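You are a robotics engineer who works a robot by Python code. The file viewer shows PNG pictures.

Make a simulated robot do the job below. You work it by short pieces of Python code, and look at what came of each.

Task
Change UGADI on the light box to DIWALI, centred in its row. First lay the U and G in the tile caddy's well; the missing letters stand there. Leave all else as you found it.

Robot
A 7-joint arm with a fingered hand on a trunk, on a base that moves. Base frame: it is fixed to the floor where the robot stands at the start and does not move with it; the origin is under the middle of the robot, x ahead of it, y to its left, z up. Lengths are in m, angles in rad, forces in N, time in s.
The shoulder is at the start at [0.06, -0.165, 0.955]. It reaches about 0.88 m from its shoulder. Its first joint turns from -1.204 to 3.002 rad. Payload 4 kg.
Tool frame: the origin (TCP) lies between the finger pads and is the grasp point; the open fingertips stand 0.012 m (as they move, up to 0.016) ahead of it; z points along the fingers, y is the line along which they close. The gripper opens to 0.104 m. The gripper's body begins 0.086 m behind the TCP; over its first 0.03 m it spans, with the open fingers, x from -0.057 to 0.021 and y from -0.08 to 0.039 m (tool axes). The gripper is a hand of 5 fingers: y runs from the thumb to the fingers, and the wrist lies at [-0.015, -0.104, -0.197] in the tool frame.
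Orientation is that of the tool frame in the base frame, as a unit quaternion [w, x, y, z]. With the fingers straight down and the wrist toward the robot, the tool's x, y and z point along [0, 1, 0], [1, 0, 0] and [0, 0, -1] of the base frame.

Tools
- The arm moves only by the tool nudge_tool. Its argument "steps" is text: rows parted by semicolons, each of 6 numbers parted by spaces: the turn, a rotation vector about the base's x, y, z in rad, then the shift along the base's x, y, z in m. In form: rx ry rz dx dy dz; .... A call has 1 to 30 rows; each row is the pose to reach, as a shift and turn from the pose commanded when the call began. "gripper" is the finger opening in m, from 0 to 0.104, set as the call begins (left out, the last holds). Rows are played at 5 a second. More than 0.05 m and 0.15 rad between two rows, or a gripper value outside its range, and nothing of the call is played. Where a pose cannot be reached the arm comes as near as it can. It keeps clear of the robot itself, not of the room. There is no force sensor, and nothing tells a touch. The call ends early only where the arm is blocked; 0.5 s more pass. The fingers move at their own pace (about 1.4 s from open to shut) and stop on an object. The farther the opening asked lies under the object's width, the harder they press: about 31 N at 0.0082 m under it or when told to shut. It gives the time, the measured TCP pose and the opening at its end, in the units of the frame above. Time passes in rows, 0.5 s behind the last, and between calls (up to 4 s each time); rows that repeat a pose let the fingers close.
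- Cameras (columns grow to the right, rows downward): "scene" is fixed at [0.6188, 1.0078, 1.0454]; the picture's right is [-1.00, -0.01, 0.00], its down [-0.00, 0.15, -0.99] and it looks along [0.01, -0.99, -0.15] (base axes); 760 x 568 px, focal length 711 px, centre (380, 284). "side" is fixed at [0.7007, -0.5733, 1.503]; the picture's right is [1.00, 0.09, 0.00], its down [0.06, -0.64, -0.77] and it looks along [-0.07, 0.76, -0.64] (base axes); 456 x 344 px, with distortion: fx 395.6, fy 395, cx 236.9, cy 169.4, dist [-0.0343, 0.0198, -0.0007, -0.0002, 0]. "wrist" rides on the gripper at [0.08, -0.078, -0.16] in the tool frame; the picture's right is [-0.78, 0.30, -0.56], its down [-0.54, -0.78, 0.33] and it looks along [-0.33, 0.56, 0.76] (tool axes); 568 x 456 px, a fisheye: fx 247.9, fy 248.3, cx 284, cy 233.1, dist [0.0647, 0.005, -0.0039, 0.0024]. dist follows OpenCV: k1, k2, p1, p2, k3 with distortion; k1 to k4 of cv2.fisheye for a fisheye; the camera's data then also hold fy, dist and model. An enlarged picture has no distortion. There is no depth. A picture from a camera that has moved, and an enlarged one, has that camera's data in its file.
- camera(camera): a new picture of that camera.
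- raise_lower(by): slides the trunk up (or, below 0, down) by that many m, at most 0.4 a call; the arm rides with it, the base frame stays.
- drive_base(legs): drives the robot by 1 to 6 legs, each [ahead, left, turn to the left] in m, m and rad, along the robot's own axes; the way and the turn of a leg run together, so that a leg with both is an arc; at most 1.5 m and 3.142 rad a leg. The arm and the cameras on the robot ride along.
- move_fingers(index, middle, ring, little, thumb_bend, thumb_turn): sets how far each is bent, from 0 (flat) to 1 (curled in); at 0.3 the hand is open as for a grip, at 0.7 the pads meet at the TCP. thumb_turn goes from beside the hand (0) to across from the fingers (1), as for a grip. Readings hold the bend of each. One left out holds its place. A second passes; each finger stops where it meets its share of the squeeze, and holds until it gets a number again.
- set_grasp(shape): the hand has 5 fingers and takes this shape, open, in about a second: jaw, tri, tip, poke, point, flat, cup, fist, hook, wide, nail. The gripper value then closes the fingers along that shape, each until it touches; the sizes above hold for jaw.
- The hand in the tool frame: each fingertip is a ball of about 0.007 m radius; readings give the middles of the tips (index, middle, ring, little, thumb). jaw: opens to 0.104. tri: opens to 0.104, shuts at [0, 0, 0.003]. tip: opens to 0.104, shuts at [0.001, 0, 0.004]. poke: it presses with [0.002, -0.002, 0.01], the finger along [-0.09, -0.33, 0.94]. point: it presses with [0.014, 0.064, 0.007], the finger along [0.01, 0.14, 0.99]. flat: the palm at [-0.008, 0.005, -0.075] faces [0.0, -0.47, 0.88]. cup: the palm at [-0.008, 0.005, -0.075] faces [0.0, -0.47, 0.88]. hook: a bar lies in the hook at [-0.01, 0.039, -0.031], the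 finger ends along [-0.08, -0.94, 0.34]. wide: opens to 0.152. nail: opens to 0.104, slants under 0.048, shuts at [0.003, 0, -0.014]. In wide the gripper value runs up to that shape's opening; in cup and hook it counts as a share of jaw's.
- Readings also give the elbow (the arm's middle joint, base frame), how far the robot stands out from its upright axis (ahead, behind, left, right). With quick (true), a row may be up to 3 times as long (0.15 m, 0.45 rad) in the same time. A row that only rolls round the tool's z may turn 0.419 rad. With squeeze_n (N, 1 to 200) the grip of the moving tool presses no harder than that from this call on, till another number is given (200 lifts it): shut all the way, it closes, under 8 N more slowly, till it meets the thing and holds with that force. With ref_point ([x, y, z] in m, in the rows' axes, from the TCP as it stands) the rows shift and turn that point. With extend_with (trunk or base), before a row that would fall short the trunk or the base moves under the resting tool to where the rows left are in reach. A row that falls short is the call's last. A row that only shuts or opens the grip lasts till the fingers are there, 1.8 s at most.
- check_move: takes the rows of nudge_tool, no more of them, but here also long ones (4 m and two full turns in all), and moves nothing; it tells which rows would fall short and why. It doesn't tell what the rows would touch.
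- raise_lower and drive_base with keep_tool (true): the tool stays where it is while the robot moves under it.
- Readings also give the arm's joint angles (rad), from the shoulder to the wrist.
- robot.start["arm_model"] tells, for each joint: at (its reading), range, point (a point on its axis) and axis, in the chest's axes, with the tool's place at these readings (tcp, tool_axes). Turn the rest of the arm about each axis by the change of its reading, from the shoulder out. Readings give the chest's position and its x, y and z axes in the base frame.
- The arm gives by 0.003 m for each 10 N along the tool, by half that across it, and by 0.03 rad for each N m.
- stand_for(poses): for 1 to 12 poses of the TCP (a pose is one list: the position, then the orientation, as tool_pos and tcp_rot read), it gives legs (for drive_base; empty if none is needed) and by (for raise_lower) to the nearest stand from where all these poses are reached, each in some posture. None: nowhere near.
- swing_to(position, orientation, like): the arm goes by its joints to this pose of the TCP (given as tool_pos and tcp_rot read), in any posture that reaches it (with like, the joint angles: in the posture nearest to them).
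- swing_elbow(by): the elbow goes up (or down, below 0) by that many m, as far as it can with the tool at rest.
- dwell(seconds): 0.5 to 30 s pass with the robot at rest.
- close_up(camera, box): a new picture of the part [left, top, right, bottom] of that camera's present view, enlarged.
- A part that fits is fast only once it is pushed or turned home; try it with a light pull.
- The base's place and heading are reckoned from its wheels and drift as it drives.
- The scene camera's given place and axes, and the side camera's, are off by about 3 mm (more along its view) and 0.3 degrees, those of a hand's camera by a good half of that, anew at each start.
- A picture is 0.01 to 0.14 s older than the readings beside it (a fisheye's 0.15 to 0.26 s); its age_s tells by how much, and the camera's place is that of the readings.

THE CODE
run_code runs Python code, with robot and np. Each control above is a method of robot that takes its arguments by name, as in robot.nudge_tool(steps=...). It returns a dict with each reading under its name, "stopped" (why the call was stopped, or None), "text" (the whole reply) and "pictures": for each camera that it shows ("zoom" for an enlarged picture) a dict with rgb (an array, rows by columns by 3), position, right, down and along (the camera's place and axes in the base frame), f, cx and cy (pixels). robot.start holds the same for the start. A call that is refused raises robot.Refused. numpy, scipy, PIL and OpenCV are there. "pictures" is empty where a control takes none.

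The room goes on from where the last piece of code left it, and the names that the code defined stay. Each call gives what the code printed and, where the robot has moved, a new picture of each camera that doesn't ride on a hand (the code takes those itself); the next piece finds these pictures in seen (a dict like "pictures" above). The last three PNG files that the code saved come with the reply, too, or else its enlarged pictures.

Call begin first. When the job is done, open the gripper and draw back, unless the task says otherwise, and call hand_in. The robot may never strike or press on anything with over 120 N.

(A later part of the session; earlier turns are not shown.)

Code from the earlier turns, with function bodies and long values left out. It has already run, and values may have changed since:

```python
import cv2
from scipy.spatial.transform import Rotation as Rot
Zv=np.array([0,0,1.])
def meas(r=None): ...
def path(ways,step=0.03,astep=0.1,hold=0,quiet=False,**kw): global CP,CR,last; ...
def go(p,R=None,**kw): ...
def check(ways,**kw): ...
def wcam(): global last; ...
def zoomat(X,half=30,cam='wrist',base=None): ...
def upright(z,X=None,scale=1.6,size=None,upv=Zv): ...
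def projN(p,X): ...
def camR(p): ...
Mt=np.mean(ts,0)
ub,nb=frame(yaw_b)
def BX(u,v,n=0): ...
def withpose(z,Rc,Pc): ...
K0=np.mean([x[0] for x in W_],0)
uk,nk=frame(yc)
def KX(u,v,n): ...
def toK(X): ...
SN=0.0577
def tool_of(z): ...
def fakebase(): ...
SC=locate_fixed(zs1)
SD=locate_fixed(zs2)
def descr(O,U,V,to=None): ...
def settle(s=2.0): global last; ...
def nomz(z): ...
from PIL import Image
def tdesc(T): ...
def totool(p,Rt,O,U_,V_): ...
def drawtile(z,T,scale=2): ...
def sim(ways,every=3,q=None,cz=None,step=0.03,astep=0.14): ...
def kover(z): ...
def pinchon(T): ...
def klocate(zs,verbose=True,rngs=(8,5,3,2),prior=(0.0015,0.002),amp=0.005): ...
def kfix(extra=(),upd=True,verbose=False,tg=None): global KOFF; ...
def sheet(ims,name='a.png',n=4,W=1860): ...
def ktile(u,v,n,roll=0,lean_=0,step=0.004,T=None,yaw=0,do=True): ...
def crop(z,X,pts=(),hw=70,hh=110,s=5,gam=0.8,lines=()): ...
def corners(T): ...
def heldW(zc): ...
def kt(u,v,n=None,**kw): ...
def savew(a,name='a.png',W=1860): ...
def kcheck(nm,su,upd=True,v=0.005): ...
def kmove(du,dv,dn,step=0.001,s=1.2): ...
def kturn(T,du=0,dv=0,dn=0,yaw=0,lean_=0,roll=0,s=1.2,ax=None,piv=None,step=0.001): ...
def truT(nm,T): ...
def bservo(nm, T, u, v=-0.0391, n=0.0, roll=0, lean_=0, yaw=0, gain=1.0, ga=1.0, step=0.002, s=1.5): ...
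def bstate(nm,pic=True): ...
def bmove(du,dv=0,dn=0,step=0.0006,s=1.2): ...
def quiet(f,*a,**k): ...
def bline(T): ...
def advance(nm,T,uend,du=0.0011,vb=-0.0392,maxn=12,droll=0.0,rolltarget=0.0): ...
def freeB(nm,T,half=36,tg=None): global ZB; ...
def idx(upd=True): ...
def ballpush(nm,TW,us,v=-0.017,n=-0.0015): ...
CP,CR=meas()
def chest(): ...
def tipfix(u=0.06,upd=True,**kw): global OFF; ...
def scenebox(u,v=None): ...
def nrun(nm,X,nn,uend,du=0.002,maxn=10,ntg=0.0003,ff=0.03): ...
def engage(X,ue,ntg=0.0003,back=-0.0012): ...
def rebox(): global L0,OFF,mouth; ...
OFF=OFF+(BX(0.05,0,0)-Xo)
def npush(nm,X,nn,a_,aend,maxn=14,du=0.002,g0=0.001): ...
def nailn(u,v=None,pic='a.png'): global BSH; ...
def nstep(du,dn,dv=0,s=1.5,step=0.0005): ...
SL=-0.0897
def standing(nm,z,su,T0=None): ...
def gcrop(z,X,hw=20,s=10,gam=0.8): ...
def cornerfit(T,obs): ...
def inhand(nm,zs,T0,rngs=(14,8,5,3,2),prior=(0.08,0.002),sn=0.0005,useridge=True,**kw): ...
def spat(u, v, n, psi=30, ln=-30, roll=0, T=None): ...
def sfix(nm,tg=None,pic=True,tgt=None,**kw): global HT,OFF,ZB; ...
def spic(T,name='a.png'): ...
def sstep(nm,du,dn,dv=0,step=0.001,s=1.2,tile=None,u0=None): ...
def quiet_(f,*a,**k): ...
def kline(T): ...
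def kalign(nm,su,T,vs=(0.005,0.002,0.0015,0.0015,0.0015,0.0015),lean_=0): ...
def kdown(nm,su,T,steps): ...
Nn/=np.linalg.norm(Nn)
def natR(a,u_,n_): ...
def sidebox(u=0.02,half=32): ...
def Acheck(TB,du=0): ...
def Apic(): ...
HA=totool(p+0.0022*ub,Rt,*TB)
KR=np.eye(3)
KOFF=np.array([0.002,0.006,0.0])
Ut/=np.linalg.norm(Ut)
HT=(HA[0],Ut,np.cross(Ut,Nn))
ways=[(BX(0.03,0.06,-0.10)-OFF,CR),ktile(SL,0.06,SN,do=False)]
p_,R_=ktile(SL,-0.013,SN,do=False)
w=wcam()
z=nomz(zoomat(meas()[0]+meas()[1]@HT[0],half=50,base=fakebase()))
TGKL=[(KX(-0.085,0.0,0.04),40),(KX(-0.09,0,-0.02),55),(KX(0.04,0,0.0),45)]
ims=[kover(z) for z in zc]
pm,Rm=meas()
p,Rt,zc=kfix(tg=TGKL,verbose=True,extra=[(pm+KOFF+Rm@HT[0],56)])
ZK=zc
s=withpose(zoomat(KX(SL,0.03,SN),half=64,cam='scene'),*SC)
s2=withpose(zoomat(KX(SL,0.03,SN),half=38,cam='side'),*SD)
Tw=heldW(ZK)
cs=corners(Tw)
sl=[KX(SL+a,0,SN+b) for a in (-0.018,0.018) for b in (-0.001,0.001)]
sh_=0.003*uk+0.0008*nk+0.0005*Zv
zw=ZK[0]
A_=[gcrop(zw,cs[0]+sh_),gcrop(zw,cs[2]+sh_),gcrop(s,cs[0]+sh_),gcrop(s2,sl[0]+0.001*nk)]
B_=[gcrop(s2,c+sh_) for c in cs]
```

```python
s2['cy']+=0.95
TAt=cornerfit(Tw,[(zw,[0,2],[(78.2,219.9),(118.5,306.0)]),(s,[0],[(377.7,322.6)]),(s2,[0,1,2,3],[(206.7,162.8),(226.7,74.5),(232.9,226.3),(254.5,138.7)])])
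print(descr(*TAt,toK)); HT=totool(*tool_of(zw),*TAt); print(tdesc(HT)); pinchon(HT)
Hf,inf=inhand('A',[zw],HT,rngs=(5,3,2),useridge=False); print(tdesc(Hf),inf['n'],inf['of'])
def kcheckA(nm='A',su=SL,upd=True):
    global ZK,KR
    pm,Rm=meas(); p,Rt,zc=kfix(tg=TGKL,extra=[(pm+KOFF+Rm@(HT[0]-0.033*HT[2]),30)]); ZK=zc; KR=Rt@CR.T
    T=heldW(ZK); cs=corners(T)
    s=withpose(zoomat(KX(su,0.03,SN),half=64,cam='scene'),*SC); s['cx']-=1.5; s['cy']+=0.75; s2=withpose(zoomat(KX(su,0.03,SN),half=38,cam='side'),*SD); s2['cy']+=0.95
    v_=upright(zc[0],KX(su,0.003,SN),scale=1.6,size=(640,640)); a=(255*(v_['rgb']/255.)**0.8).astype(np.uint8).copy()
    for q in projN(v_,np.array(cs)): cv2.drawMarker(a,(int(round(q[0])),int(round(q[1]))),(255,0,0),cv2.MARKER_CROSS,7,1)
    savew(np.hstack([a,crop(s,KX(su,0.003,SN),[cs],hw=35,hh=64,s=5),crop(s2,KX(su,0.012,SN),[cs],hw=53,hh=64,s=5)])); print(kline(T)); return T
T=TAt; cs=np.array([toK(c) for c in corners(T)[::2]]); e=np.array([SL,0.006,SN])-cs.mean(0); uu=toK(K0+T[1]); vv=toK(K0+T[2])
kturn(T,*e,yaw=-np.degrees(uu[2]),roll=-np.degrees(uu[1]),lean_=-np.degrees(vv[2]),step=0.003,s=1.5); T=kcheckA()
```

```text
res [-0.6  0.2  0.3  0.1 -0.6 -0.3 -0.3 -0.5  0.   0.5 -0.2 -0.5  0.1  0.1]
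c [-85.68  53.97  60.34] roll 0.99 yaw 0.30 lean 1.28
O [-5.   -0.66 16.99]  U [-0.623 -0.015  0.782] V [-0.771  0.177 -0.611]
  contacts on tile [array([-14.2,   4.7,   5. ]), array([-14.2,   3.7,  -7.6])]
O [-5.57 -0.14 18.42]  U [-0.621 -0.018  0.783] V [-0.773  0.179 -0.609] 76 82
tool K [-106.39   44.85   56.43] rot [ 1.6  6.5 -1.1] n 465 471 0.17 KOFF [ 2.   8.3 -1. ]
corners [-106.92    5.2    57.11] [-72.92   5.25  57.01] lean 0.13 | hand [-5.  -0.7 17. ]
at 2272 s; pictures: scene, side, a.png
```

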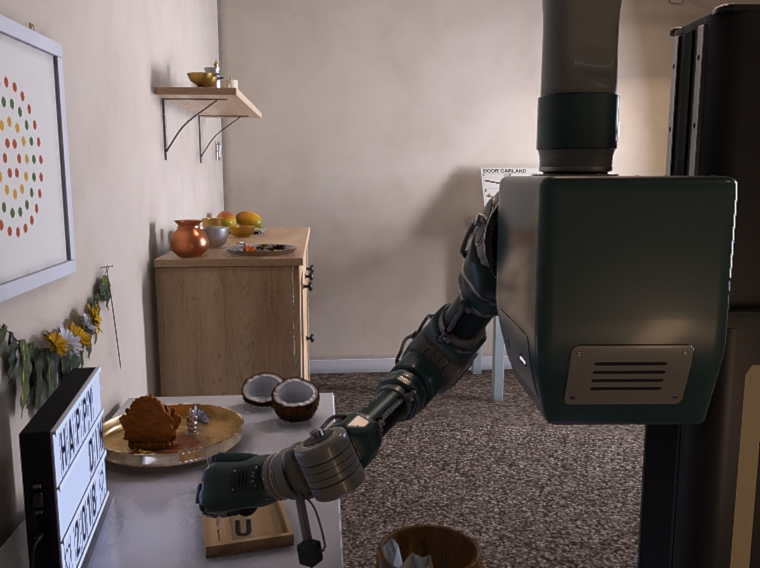

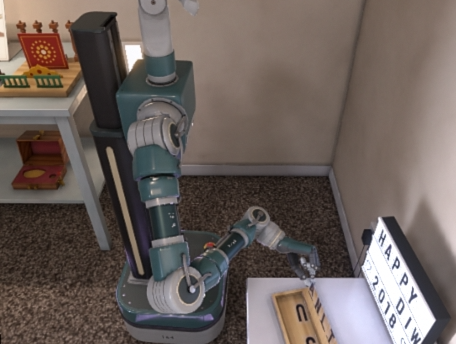

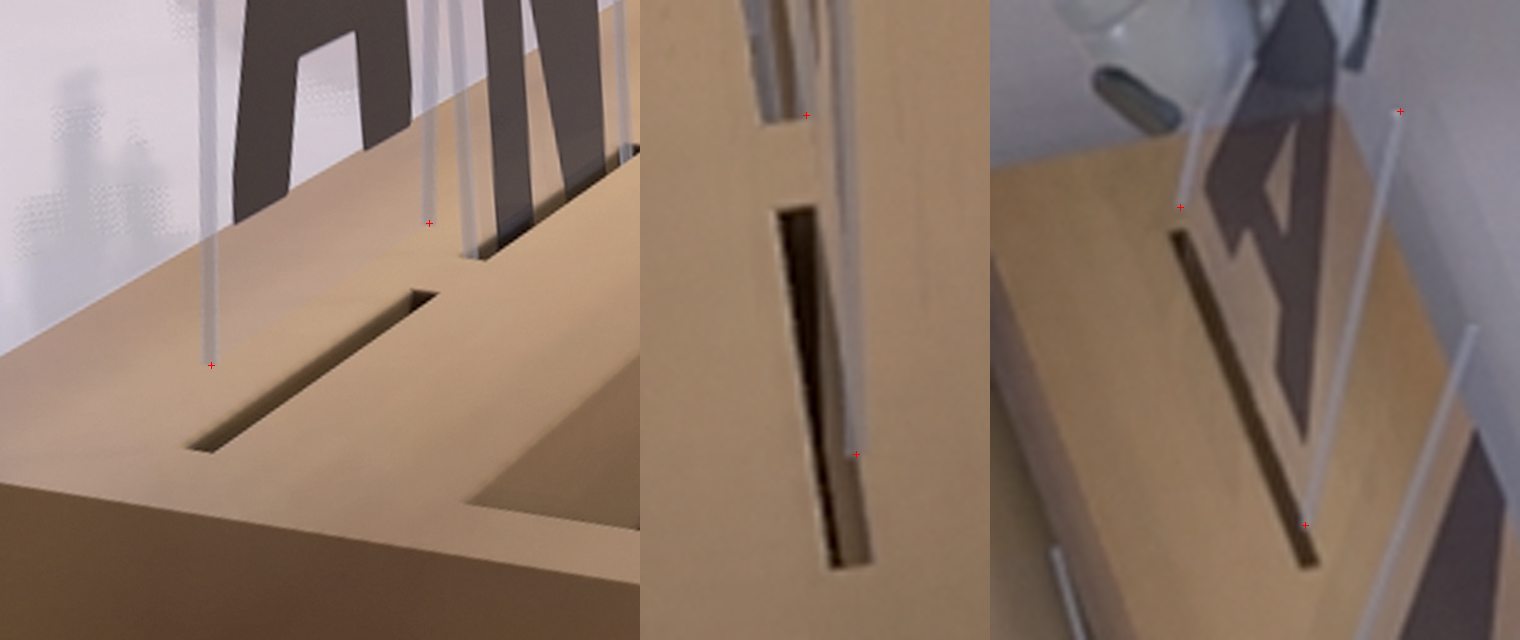

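```python
def kalign(nm,su,T,vs=(0.005,0.002,0.0015,0.0015,0.0015,0.0015),chk=None):
    chk=chk or kcheck
    for k,v in enumerate(vs):
        cs=np.array([toK(c) for c in corners(T)[::2]]); m=cs.mean(0); e=np.array([su,v,SN])-m; uu=toK(K0+T[1])
        if m[1]<0.0022 and abs(e[0])<0.00055 and np.abs(cs[:,2]-SN).max()<0.0003 and m[1]>0.0002: return T,True
        g=1.0 if np.linalg.norm(e)>0.005 else 0.65; ya=-np.degrees(uu[2]); ro=-np.degrees(uu[1])
        kturn(T,g*e[0],e[1] if abs(e[1])>0.001 else 0.5*e[1],g*e[2],yaw=ya if abs(ya)>0.35 else 0,roll=ro if abs(ro)>0.5 else 0,step=0.002,s=1.4)
        T=quiet(chk,nm,su); print(kline(T))
    cs=np.array([toK(c) for c in corners(T)[::2]]); m=cs.mean(0)
    return T,bool(abs(su-m[0])<0.00055 and np.abs(cs[:,2]-SN).max()<0.0003)
T,ok=kalign('A',SL,T,vs=(0.002,)+(0.0015,)*6,chk=kcheckA); print(ok)
if ok:
    Image.open('a.png').save('b.png')
    kmove(0,-0.0022,0,step=0.0008); T=kcheckA()
```

```text
corners [-105.38    2.49   57.07] [-71.38   2.52  56.98] lean 0.12 | hand [-5.  -0.7 17. ]
corners [-106.53    1.87   58.01] [-72.53   1.9   57.92] lean 0.12 | hand [-5.  -0.7 17. ]
corners [-111.04    2.27   55.83] [-77.04   2.16  55.94] lean 0.12 | hand [-5.  -0.7 17. ]
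corners [-108.87    2.16   57.36] [-74.87   2.04  57.47] lean 0.13 | hand [-5.  -0.7 17. ]
corners [-108.48    2.15   57.39] [-74.48   2.01  57.51] lean 0.19 | hand [-5.  -0.7 17. ]
corners [-113.67    1.56   57.57] [-79.67   1.6   57.51] lean 0.22 | hand [-5.  -0.7 17. ]
corners [-94.7    0.77  60.13] [-60.7    0.81  60.03] lean 0.15 | hand [-5.  -0.7 17. ]
False
at 2286 s; pictures: scene, side, a.png
```

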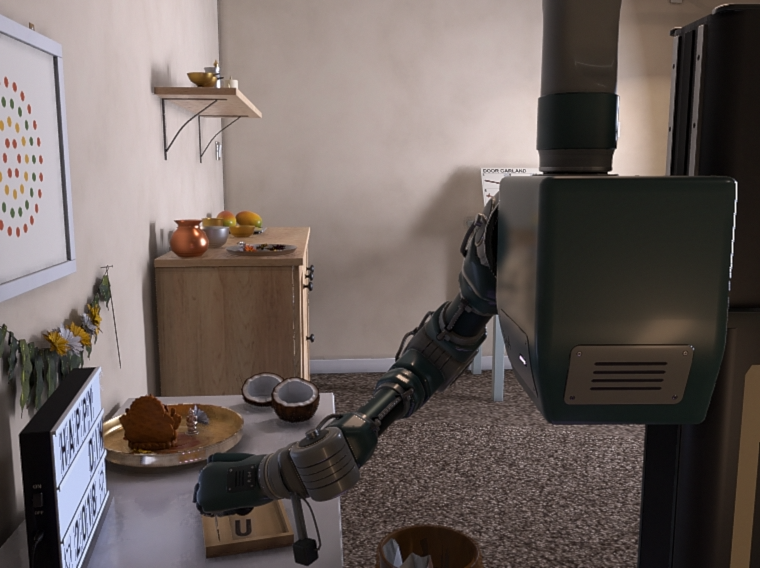

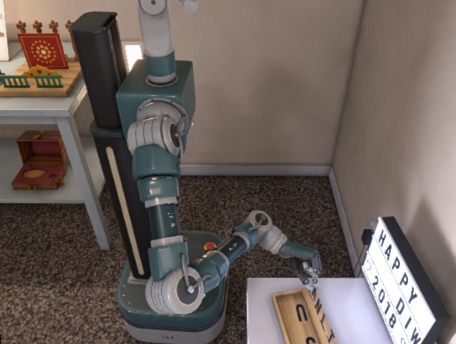

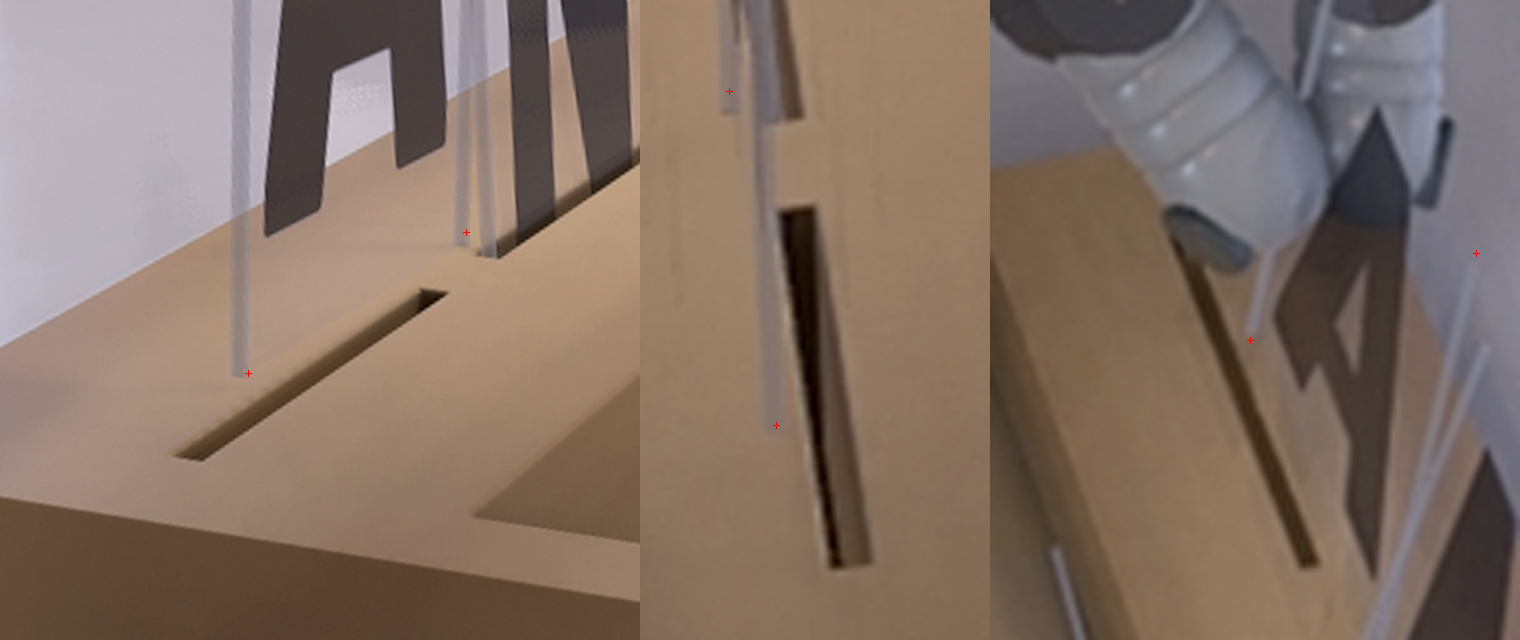

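```python
kmove(-0.003,0.003,0,step=0.001,s=0.5); kmove(-0.009,0.001,-0.0024,step=0.002,s=1.5)
KOFF=np.array([0.0022,0.0082,-0.0008])
_kl=klocate
def klocate(zs,verbose=True,**kw): return _kl(zs,verbose,**{**KLO,**kw})
KLO=dict(amp=0.0,prior=(0.0015,0.001),rngs=(12,8,5,3,2))
pm,Rm=meas(); p,Rt,zc=kfix(tg=TGKL,verbose=True,upd=False,extra=[(pm+KOFF+Rm@HT[0],56)]); ZK=zc; zw=zc[0]
s=withpose(zoomat(KX(SL,0.03,SN),half=64,cam='scene'),*SC); s['cx']-=1.5; s['cy']+=0.75; s2=withpose(zoomat(KX(SL,0.03,SN),half=38,cam='side'),*SD); s2['cy']+=0.95
Tw=heldW(ZK); cs=corners(Tw); print(kline(Tw))
A_=[gcrop(zw,cs[0]),gcrop(zw,cs[2]),gcrop(s,cs[0]),gcrop(s,cs[2])]; B_=[gcrop(s2,c) for c in cs]
savew(np.vstack([np.hstack([a[0] for a in A_]),np.hstack([a[0] for a in B_])])); print(projN(zw,np.array(cs)).round(1),projN(s,np.array(cs)).round(1),projN(s2,np.array(cs)).round(1))
sheet([kover(z) for z in zc[1:]],'b.png',n=3)
```

```text
kfit 550 554 0.2 coarse [-0.  0. -0.] x [ 1.52 -0.73 -0.51  0.05  1.22 -2.49] sd [0.24 0.54 0.23 0.03 0.08 0.02]
tool K [-106.05   44.73   56.42] rot [ 1.5  7.3 -0.9] n 550 554 0.2 KOFF [2.3 7.5 0.2]
corners [-106.59    5.08   57.07] [-72.59   5.13  56.98] lean 0.17 | hand [-5.  -0.7 17. ]
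[[ 72.  220. ]
 [477.9 257. ]
 [113.2 306. ]
 [469.1 341.2]] [[391.3 391.5]
 [380.8 128.8]
 [381.3 323.8]
 [371.   68.7]] [[194.1 174.1]
 [211.9  90.7]
 [219.1 237.8]
 [238.3 155. ]]
at 2291 s; pictures: scene, side, a.png, b.png
```

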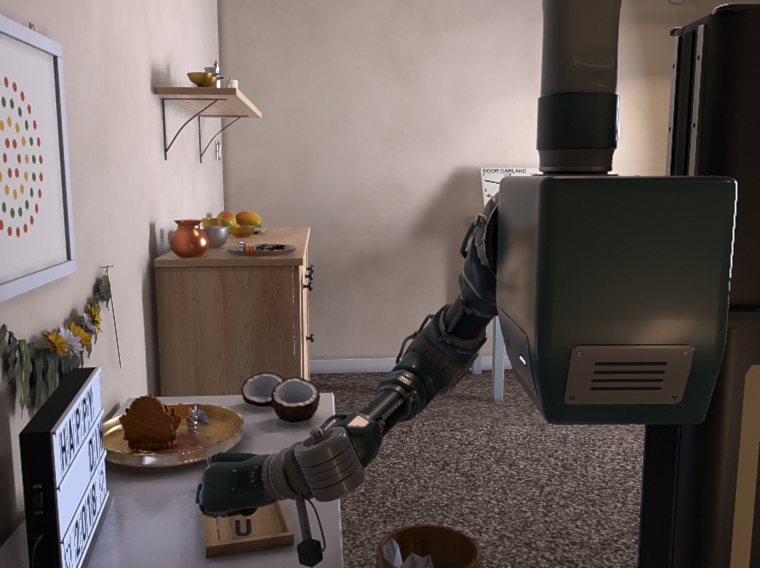

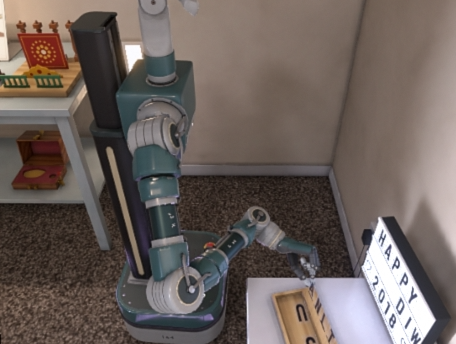

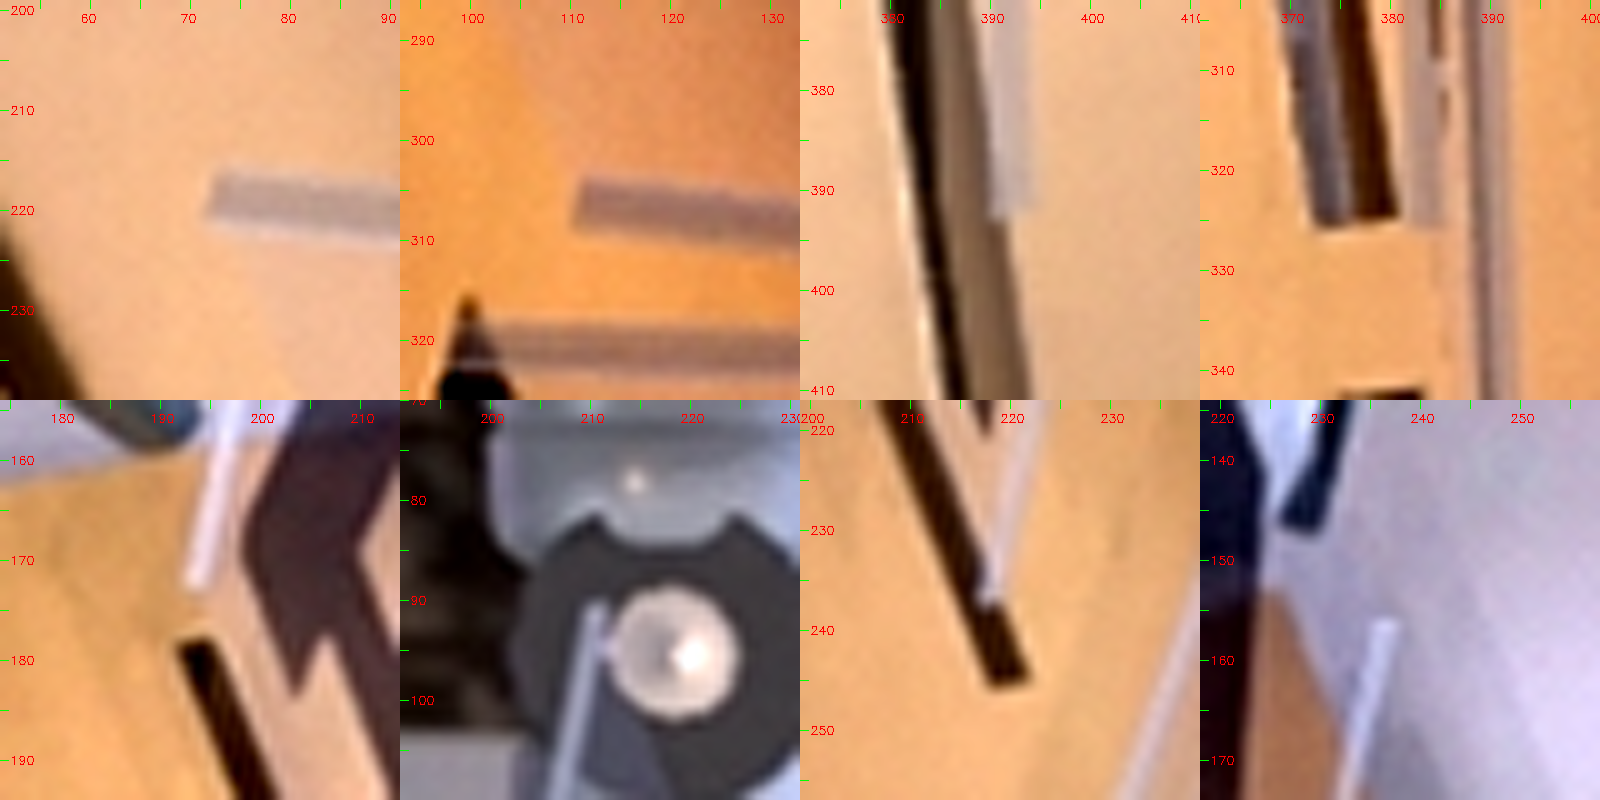

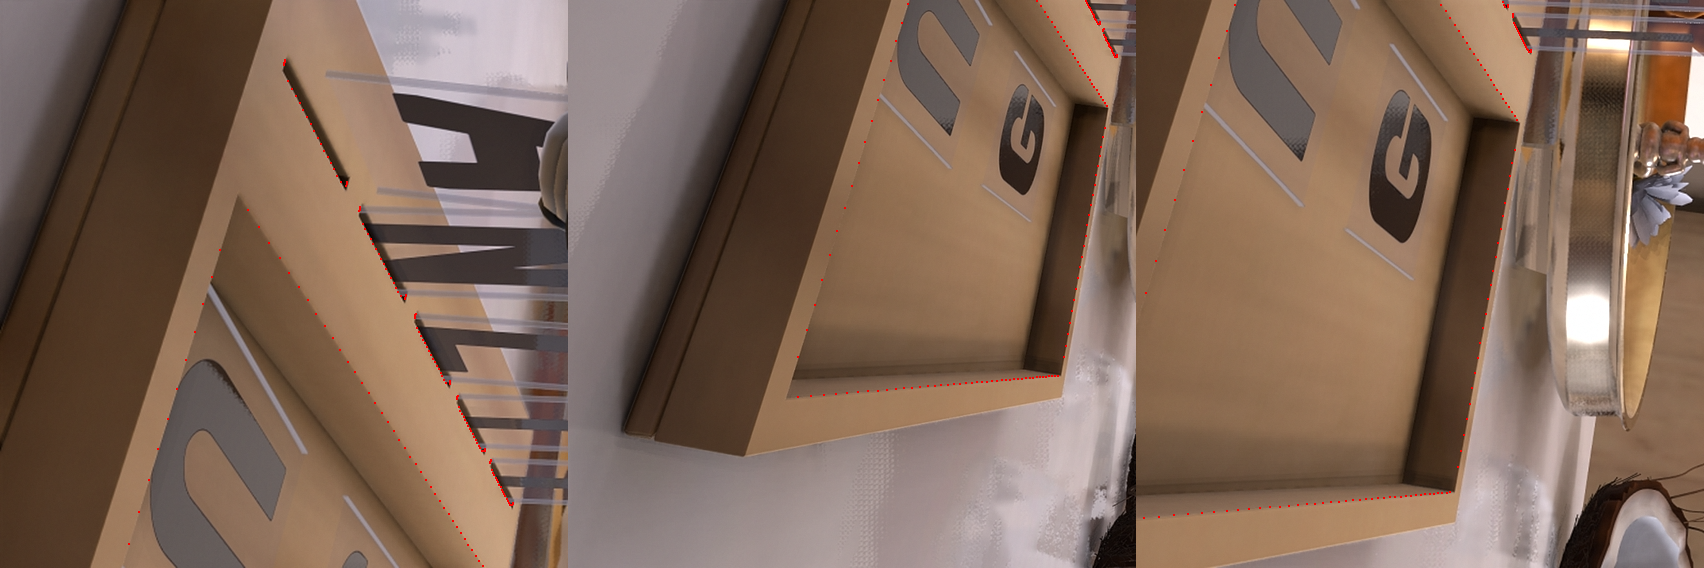

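```python
TAt=cornerfit(Tw,[(zw,[0,2],[(71.9,218.7),(110.4,306.2)]),(s,[0,2],[(392.0,392.7),(383.2,326.0)]),(s2,[0,1,2,3],[(193.4,173.2),(210.7,90.2),(217.8,237.5),(236.4,155.9)])])
print(descr(*TAt,toK)); HT=totool(*tool_of(zw),*TAt); pinchon(HT); KOFF=p-CP; T=TAt; print(kline(T))
def kalign(nm,su,T,vs=(0.005,0.002,0.0015,0.0015,0.0015,0.0015),chk=None):
    chk=chk or kcheck
    for k,v in enumerate(vs):
        cs=np.array([toK(c) for c in corners(T)[::2]]); m=cs.mean(0); e=np.array([su,v,SN])-m; uu=toK(K0+T[1])
        if m[1]<0.0022 and abs(e[0])<0.00055 and np.abs(cs[:,2]-SN).max()<0.0003 and m[1]>0.0002: return T,True
        if m[1]<0.004 and np.hypot(e[0],e[2])>0.003: print('too far off'); return T,False
        g=1.0 if m[1]>0.008 else 0.65; ya=-np.degrees(uu[2]); ro=-np.degrees(uu[1])
        kturn(T,g*e[0],e[1] if abs(e[1])>0.001 else 0.5*e[1],g*e[2],yaw=ya if abs(ya)>0.35 else 0,roll=ro if abs(ro)>0.5 else 0,step=0.002,s=1.4)
        T=quiet(chk,nm,su); print(kline(T))
    cs=np.array([toK(c) for c in corners(T)[::2]]); m=cs.mean(0)
    return T,bool(abs(su-m[0])<0.00055 and np.abs(cs[:,2]-SN).max()<0.0003)
T,ok=kalign('A',SL,T,vs=(0.0025,)+(0.0015,)*3,chk=kcheckA); print(ok)
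```

```text
res [-0.4 -0.   0.1  0.1 -0.1 -0.3 -0.1 -0.1  0.1 -0.4  0.   0.7 -0.  -0.5
  0.  -0.2]
c [-89.94  38.01  56.66] roll -0.55 yaw -0.63 lean -0.22
  contacts on tile [array([-13.9,   3.6,   4.3]), array([-13.9,   3.1,  -8.3])]
corners [-107.25    5.17   56.97] [-73.25   4.85  56.6 ] lean -0.22 | hand [-4.8 -1.1 16.8]
corners [-106.38    1.95   57.59] [-72.38   1.96  57.5 ] lean -0.57 | hand [-4.8 -1.1 16.8]
True
at 2293 s; pictures: scene, side, a.png
```

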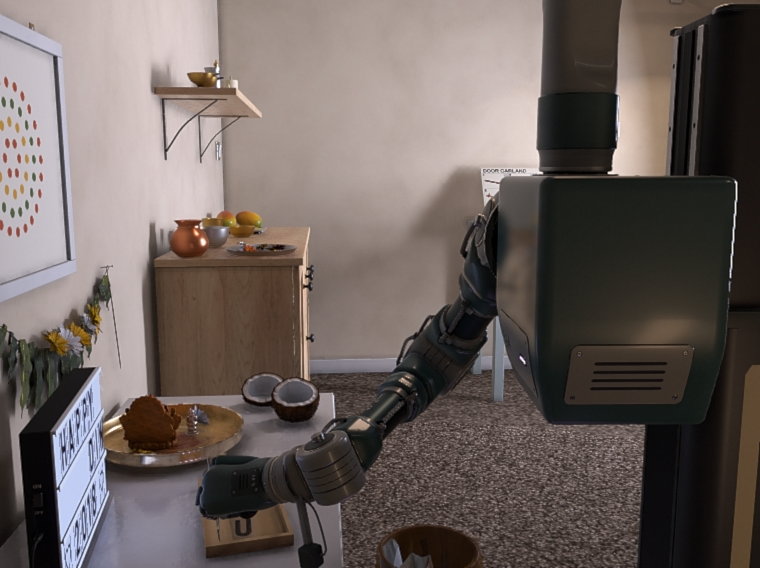

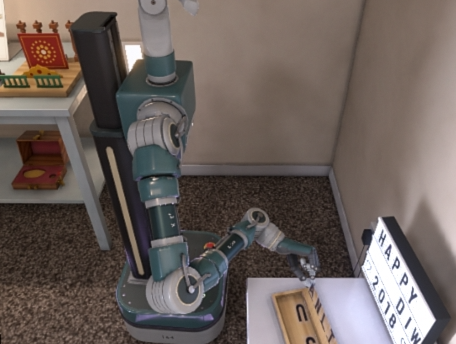

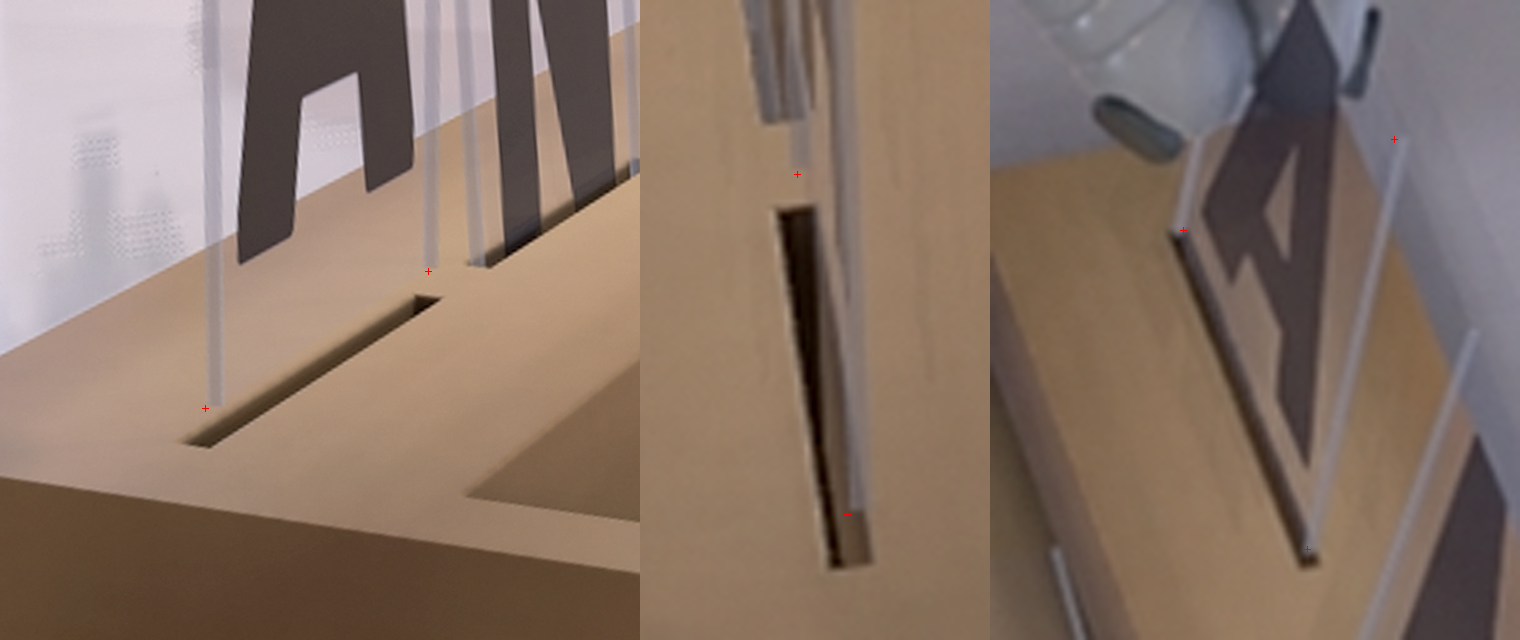

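```python
def adjust(dBL,dBR,dTL=None,dTR=None):
    # shift the modelled corners by these K-frame offsets (mm) and refit the in-hand pose
    global HT
    Tw=heldW(ZK); cs=np.array(corners(Tw)); K_=np.c_[uk,Zv,nk]; tg=cs+np.array([dBL,dTL or [0,0,0],dBR,dTR or [0,0,0]])*1e-3@K_.T
    Rm,_=Rot.align_vectors(tg-tg.mean(0),cs-cs.mean(0)); Rm=Rm.as_matrix(); T=(tg.mean(0),Rm@Tw[1],Rm@Tw[2]); HT=totool(*tool_of(ZK[0]),*T); return T
T=adjust([0,0.15,-0.57],[0,0.15,-0.25],[0,0.15,0.3],[0,0.15,0.6]); print(kline(T))
kmove(-0.0002,-0.0012,0.0005,step=0.0006,s=1.5); T=kcheckA()
```

```text
corners [-106.38    2.1    57.03] [-72.38   2.11  57.25] lean 0.18 | hand [-4.9 -1.1 16.7]
tool K [-105.63   39.76   56.63] rot [ 3.2  1.3 -3.2] n 462 467 0.26 KOFF [ 1.8  6.7 -0.9]
corners [-106.45    0.35   56.86] [-72.45   0.35  57.1 ] lean 0.16 | hand [-4.9 -1.1 16.7]
at 2295 s; pictures: scene, side, a.png
```

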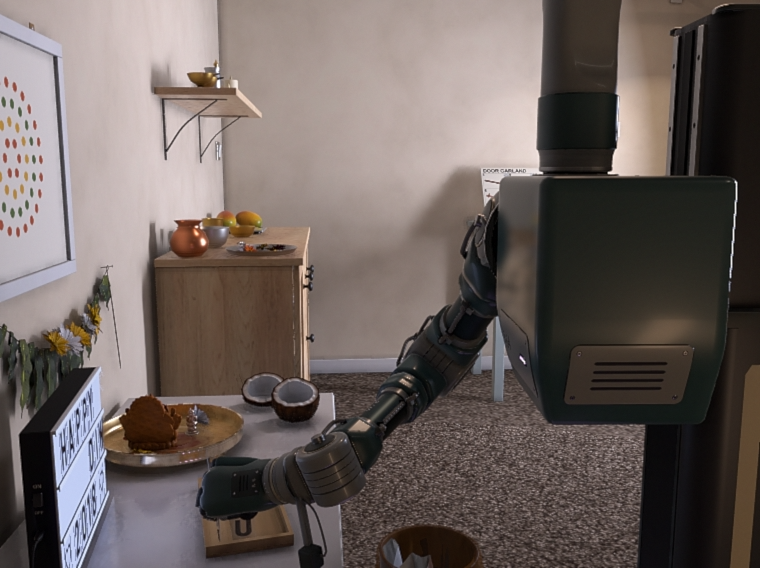

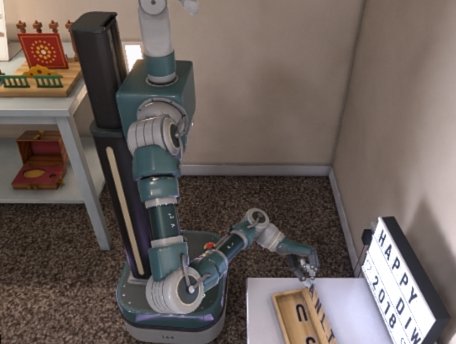

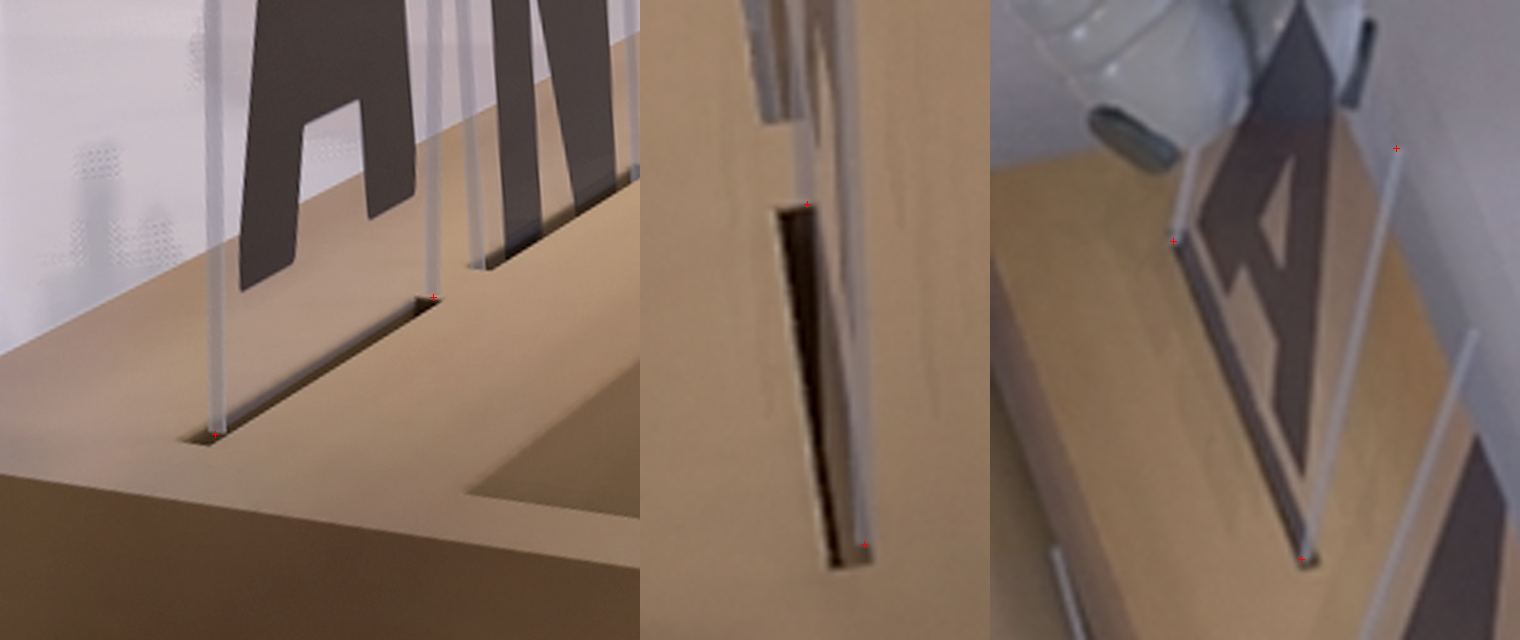

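```python
import inspect
T=kcheckA(); print([ (toK(c)*1e3).round(2) for c in corners(T)[::2]])
kmove(-0.0002,0,0.0005); T=kcheckA(); print([ (toK(c)*1e3).round(2) for c in corners(T)[::2]])
```

```text
tool K [-105.62   39.74   56.67] rot [ 3.3  1.5 -3.3] n 465 469 0.19 KOFF [ 1.8  6.7 -0.9]
corners [-106.44    0.32   56.9 ] [-72.45   0.32  57.13] lean 0.17 | hand [-4.9 -1.1 16.7]
[array([-106.44,    0.32,   56.9 ]), array([-72.45,   0.32,  57.13])]
tool K [-106.54   39.75   57.64] rot [ 3.   1.4 -3.5] n 476 484 0.21 KOFF [ 2.1  7.5 -0.9]
corners [-107.36    0.33   57.86] [-73.36   0.34  58.08] lean 0.17 | hand [-4.9 -1.1 16.7]
[array([-107.36,    0.33,   57.86]), array([-73.36,   0.34,  58.08])]
at 2297 s; pictures: scene, side, a.png
```

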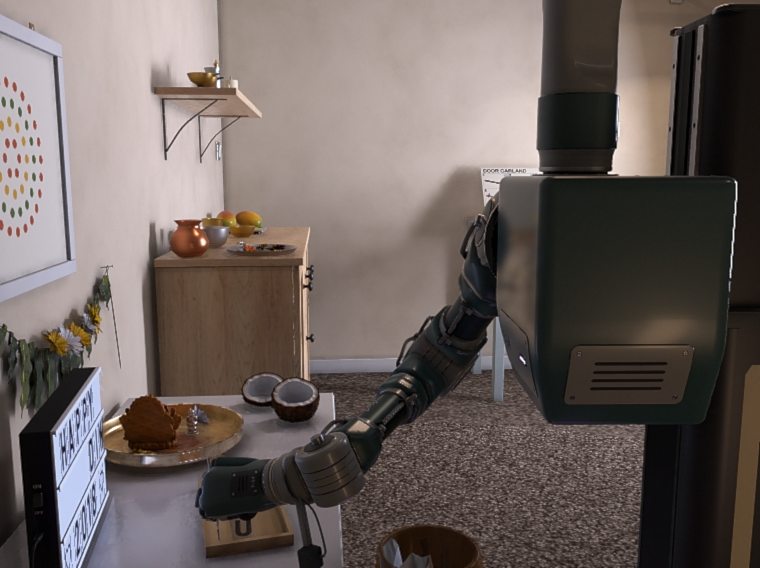

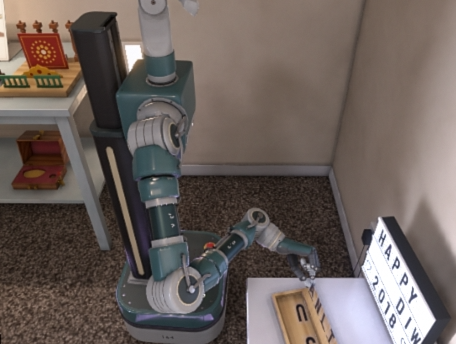

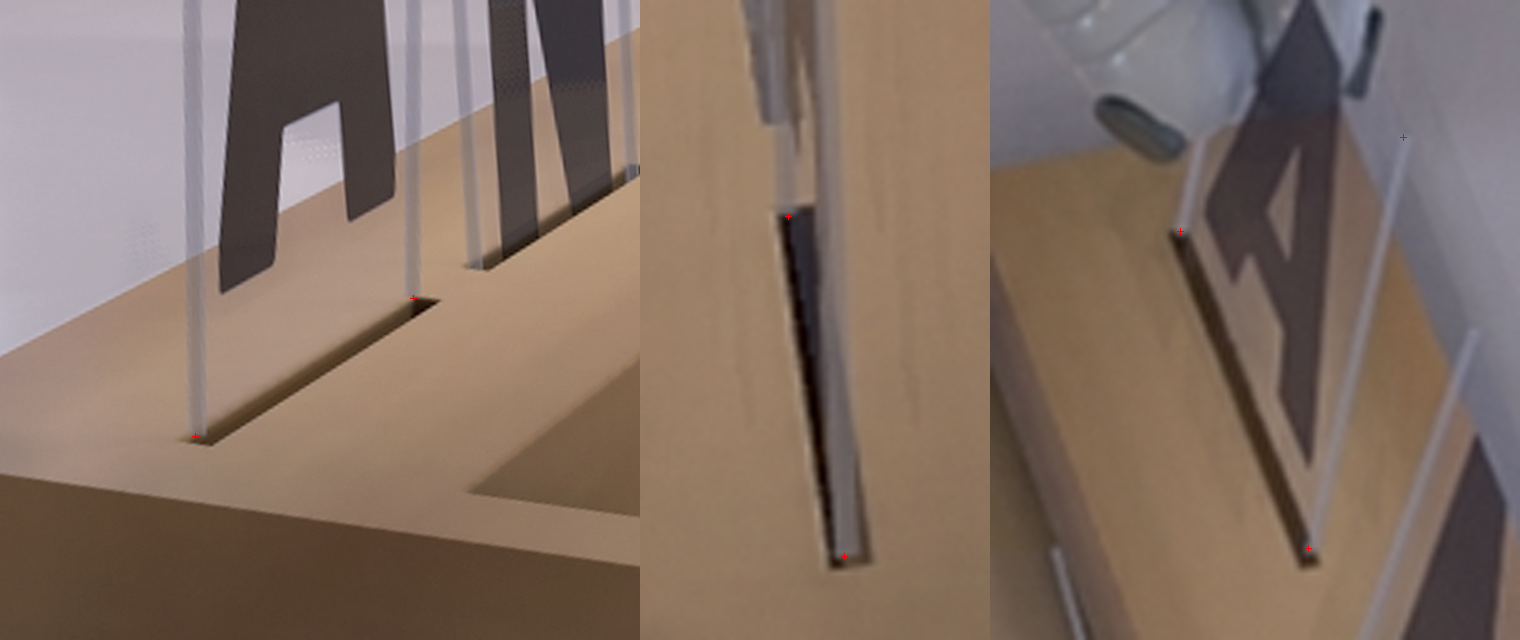

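```python
kmove(0.0004,-0.0003,-0.0001); T=kcheckA()
cs=np.array([toK(c) for c in corners(T)[::2]])*1e3
if cs[0,0]>-107.5 and cs[1,0]<-71.9 and np.abs(cs[:,2]-57.7).max()<0.45:
    kmove(0,-0.0015,0); T=kcheckA()
```

```text
tool K [-105.76   40.11   58.07] rot [ 3.3  1.8 -3.4] n 461 469 0.23 KOFF [ 2.7  7.3 -0.2]
corners [-106.6     0.7    58.29] [-72.6    0.69  58.51] lean 0.19 | hand [-4.9 -1.1 16.7]
at 2299 s; pictures: scene, side, a.png
```

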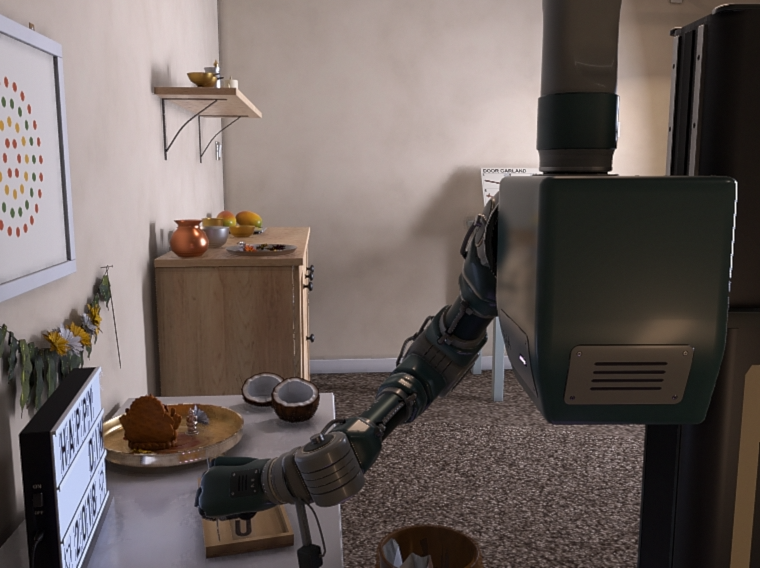

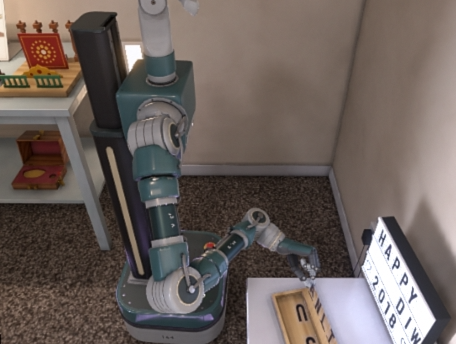

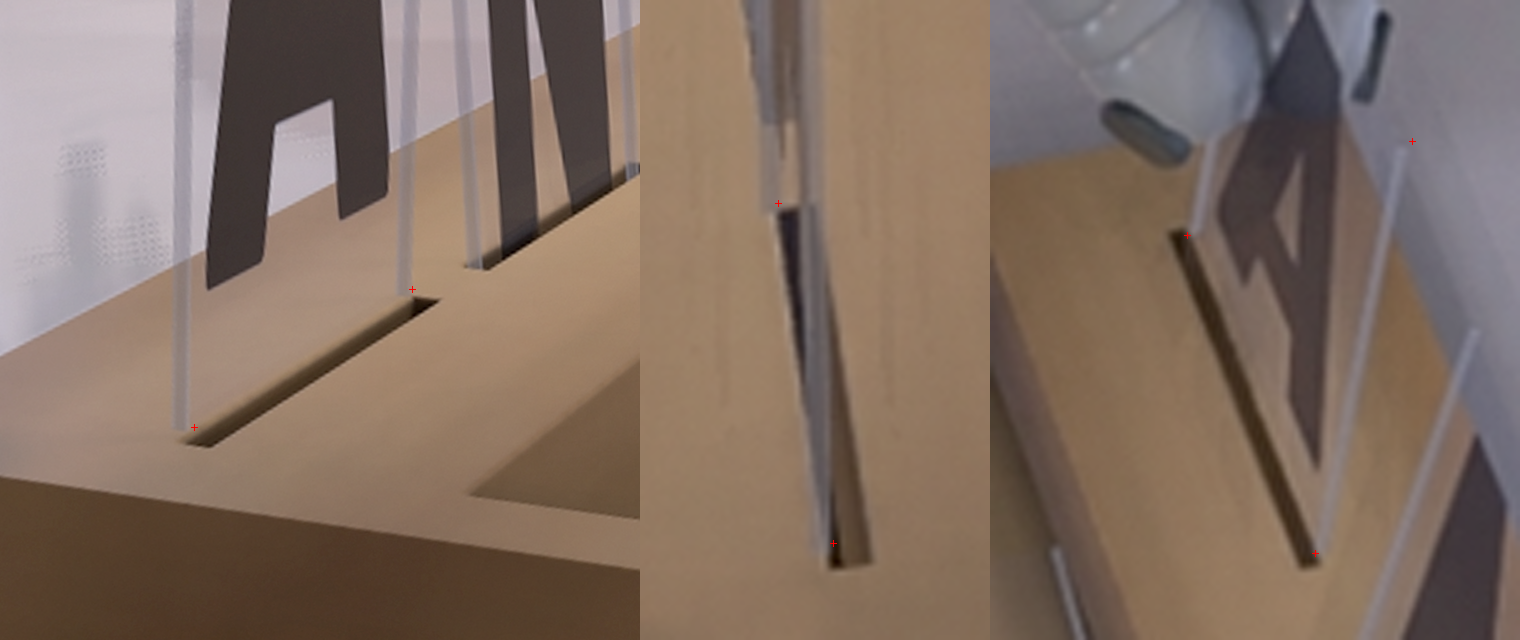

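```python
for i in range(3):
    settle(1.0); pm,Rm=meas(); print(((pm-CP)@np.c_[uk,Zv,nk]*1e3).round(2), (Rot.from_matrix(Rm@CR.T).as_rotvec()*1e3).round(1))
T=kcheckA()
```

```text
[-1.61  1.23  0.18] [ 1.1  0.9 -6.4]
[-1.61  1.23  0.18] [ 1.1  0.9 -6.4]
[-1.61  1.23  0.18] [ 1.1  0.9 -6.4]
tool K [-105.81   40.16   58.01] rot [ 3.2  1.3 -3.2] n 463 467 0.24 KOFF [ 2.6  7.3 -0.2]
corners [-106.63    0.74   58.24] [-72.63   0.74  58.47] lean 0.16 | hand [-4.9 -1.1 16.7]
at 2302 s; pictures: scene, side, a.png
```

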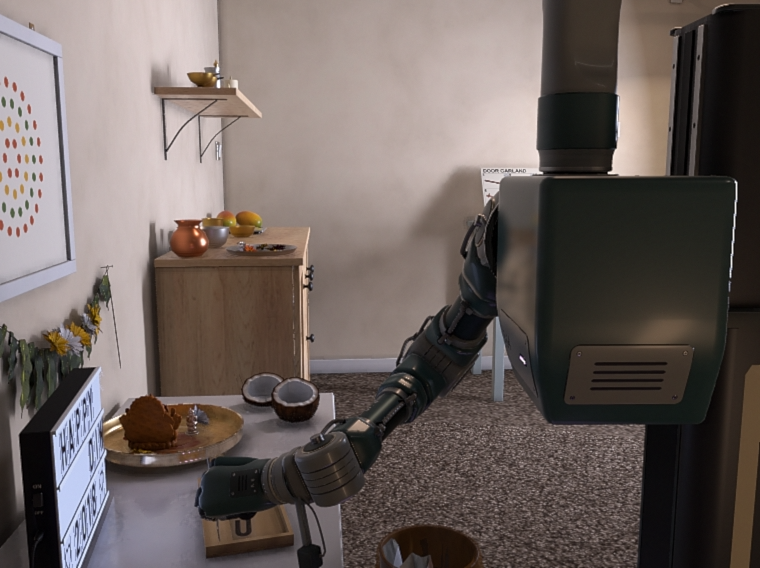

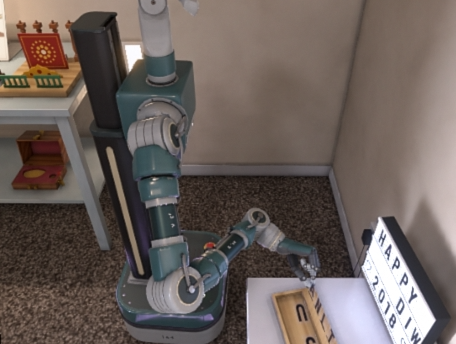

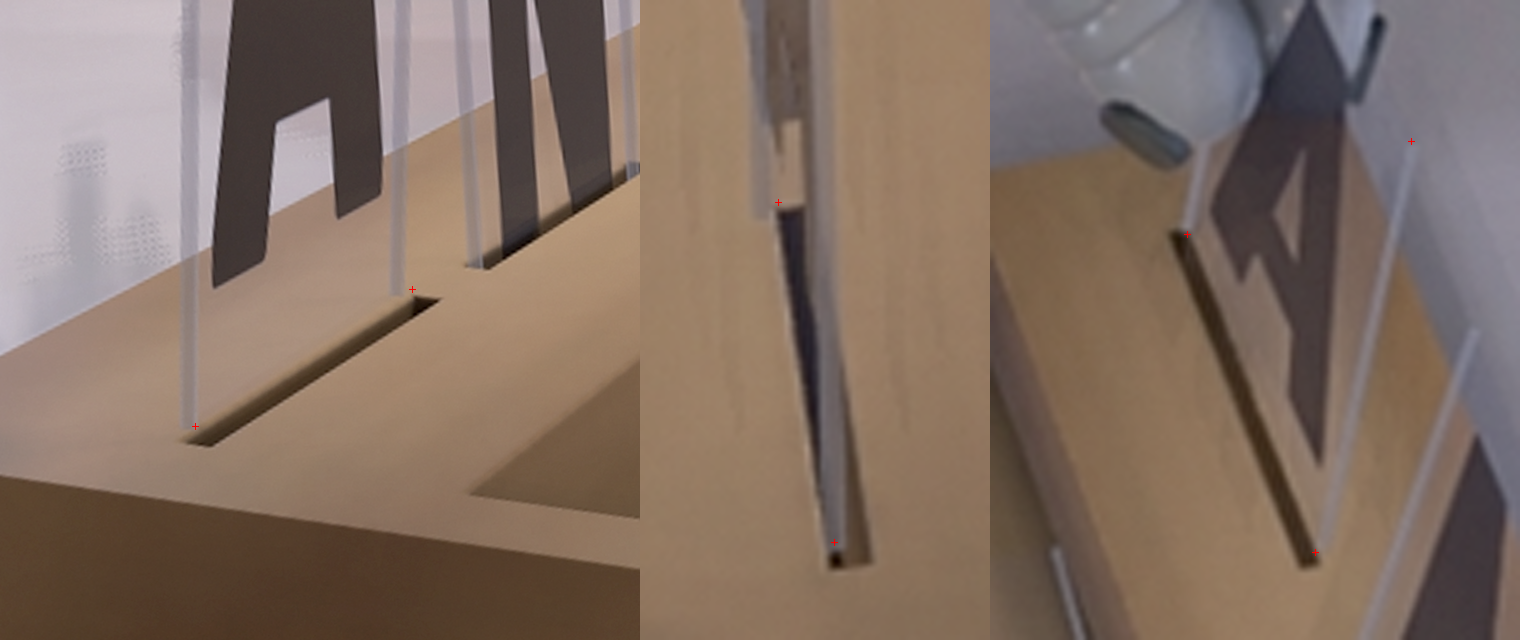

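```python
def apic(su=SL,size=(420,420)):
    pm,Rm=meas(); z=nomz(zoomat(pm+Rm@(HT[0]-0.033*HT[2]),half=30,base=fakebase()))
    z=withpose(z,camR(z)@camR(Z00).T@camR(ZK[0]),ZK[0]['position'])
    return z
pm,Rm=meas()
ims=[]
for i in range(4):
    p,Rt,zc=quiet(kfix,tg=TGKL,extra=[(pm+KOFF+Rm@(HT[0]-0.033*HT[2]),30)]); ZK=zc; T=heldW(ZK)
    v_=upright(zc[0],KX(SL,0.003,SN),scale=1.6,size=(420,420)); a=(255*(v_['rgb']/255.)**0.8).astype(np.uint8).copy()
    for q in projN(v_,np.array(corners(T))): cv2.drawMarker(a,(int(round(q[0])),int(round(q[1]))),(255,0,0),cv2.MARKER_CROSS,7,1)
    ims.append(a); print(kline(T))
    if i<3: settle(0.5)
savew(np.hstack(ims))
```

```text
corners [-106.63    0.75   58.23] [-72.63   0.75  58.47] lean 0.16 | hand [-4.9 -1.1 16.7]
corners [-106.64    0.73   58.23] [-72.64   0.74  58.46] lean 0.17 | hand [-4.9 -1.1 16.7]
corners [-106.63    0.74   58.23] [-72.63   0.74  58.46] lean 0.16 | hand [-4.9 -1.1 16.7]
corners [-106.63    0.74   58.23] [-72.63   0.74  58.47] lean 0.16 | hand [-4.9 -1.1 16.7]
at 2304 s; pictures: scene, side, a.png
```

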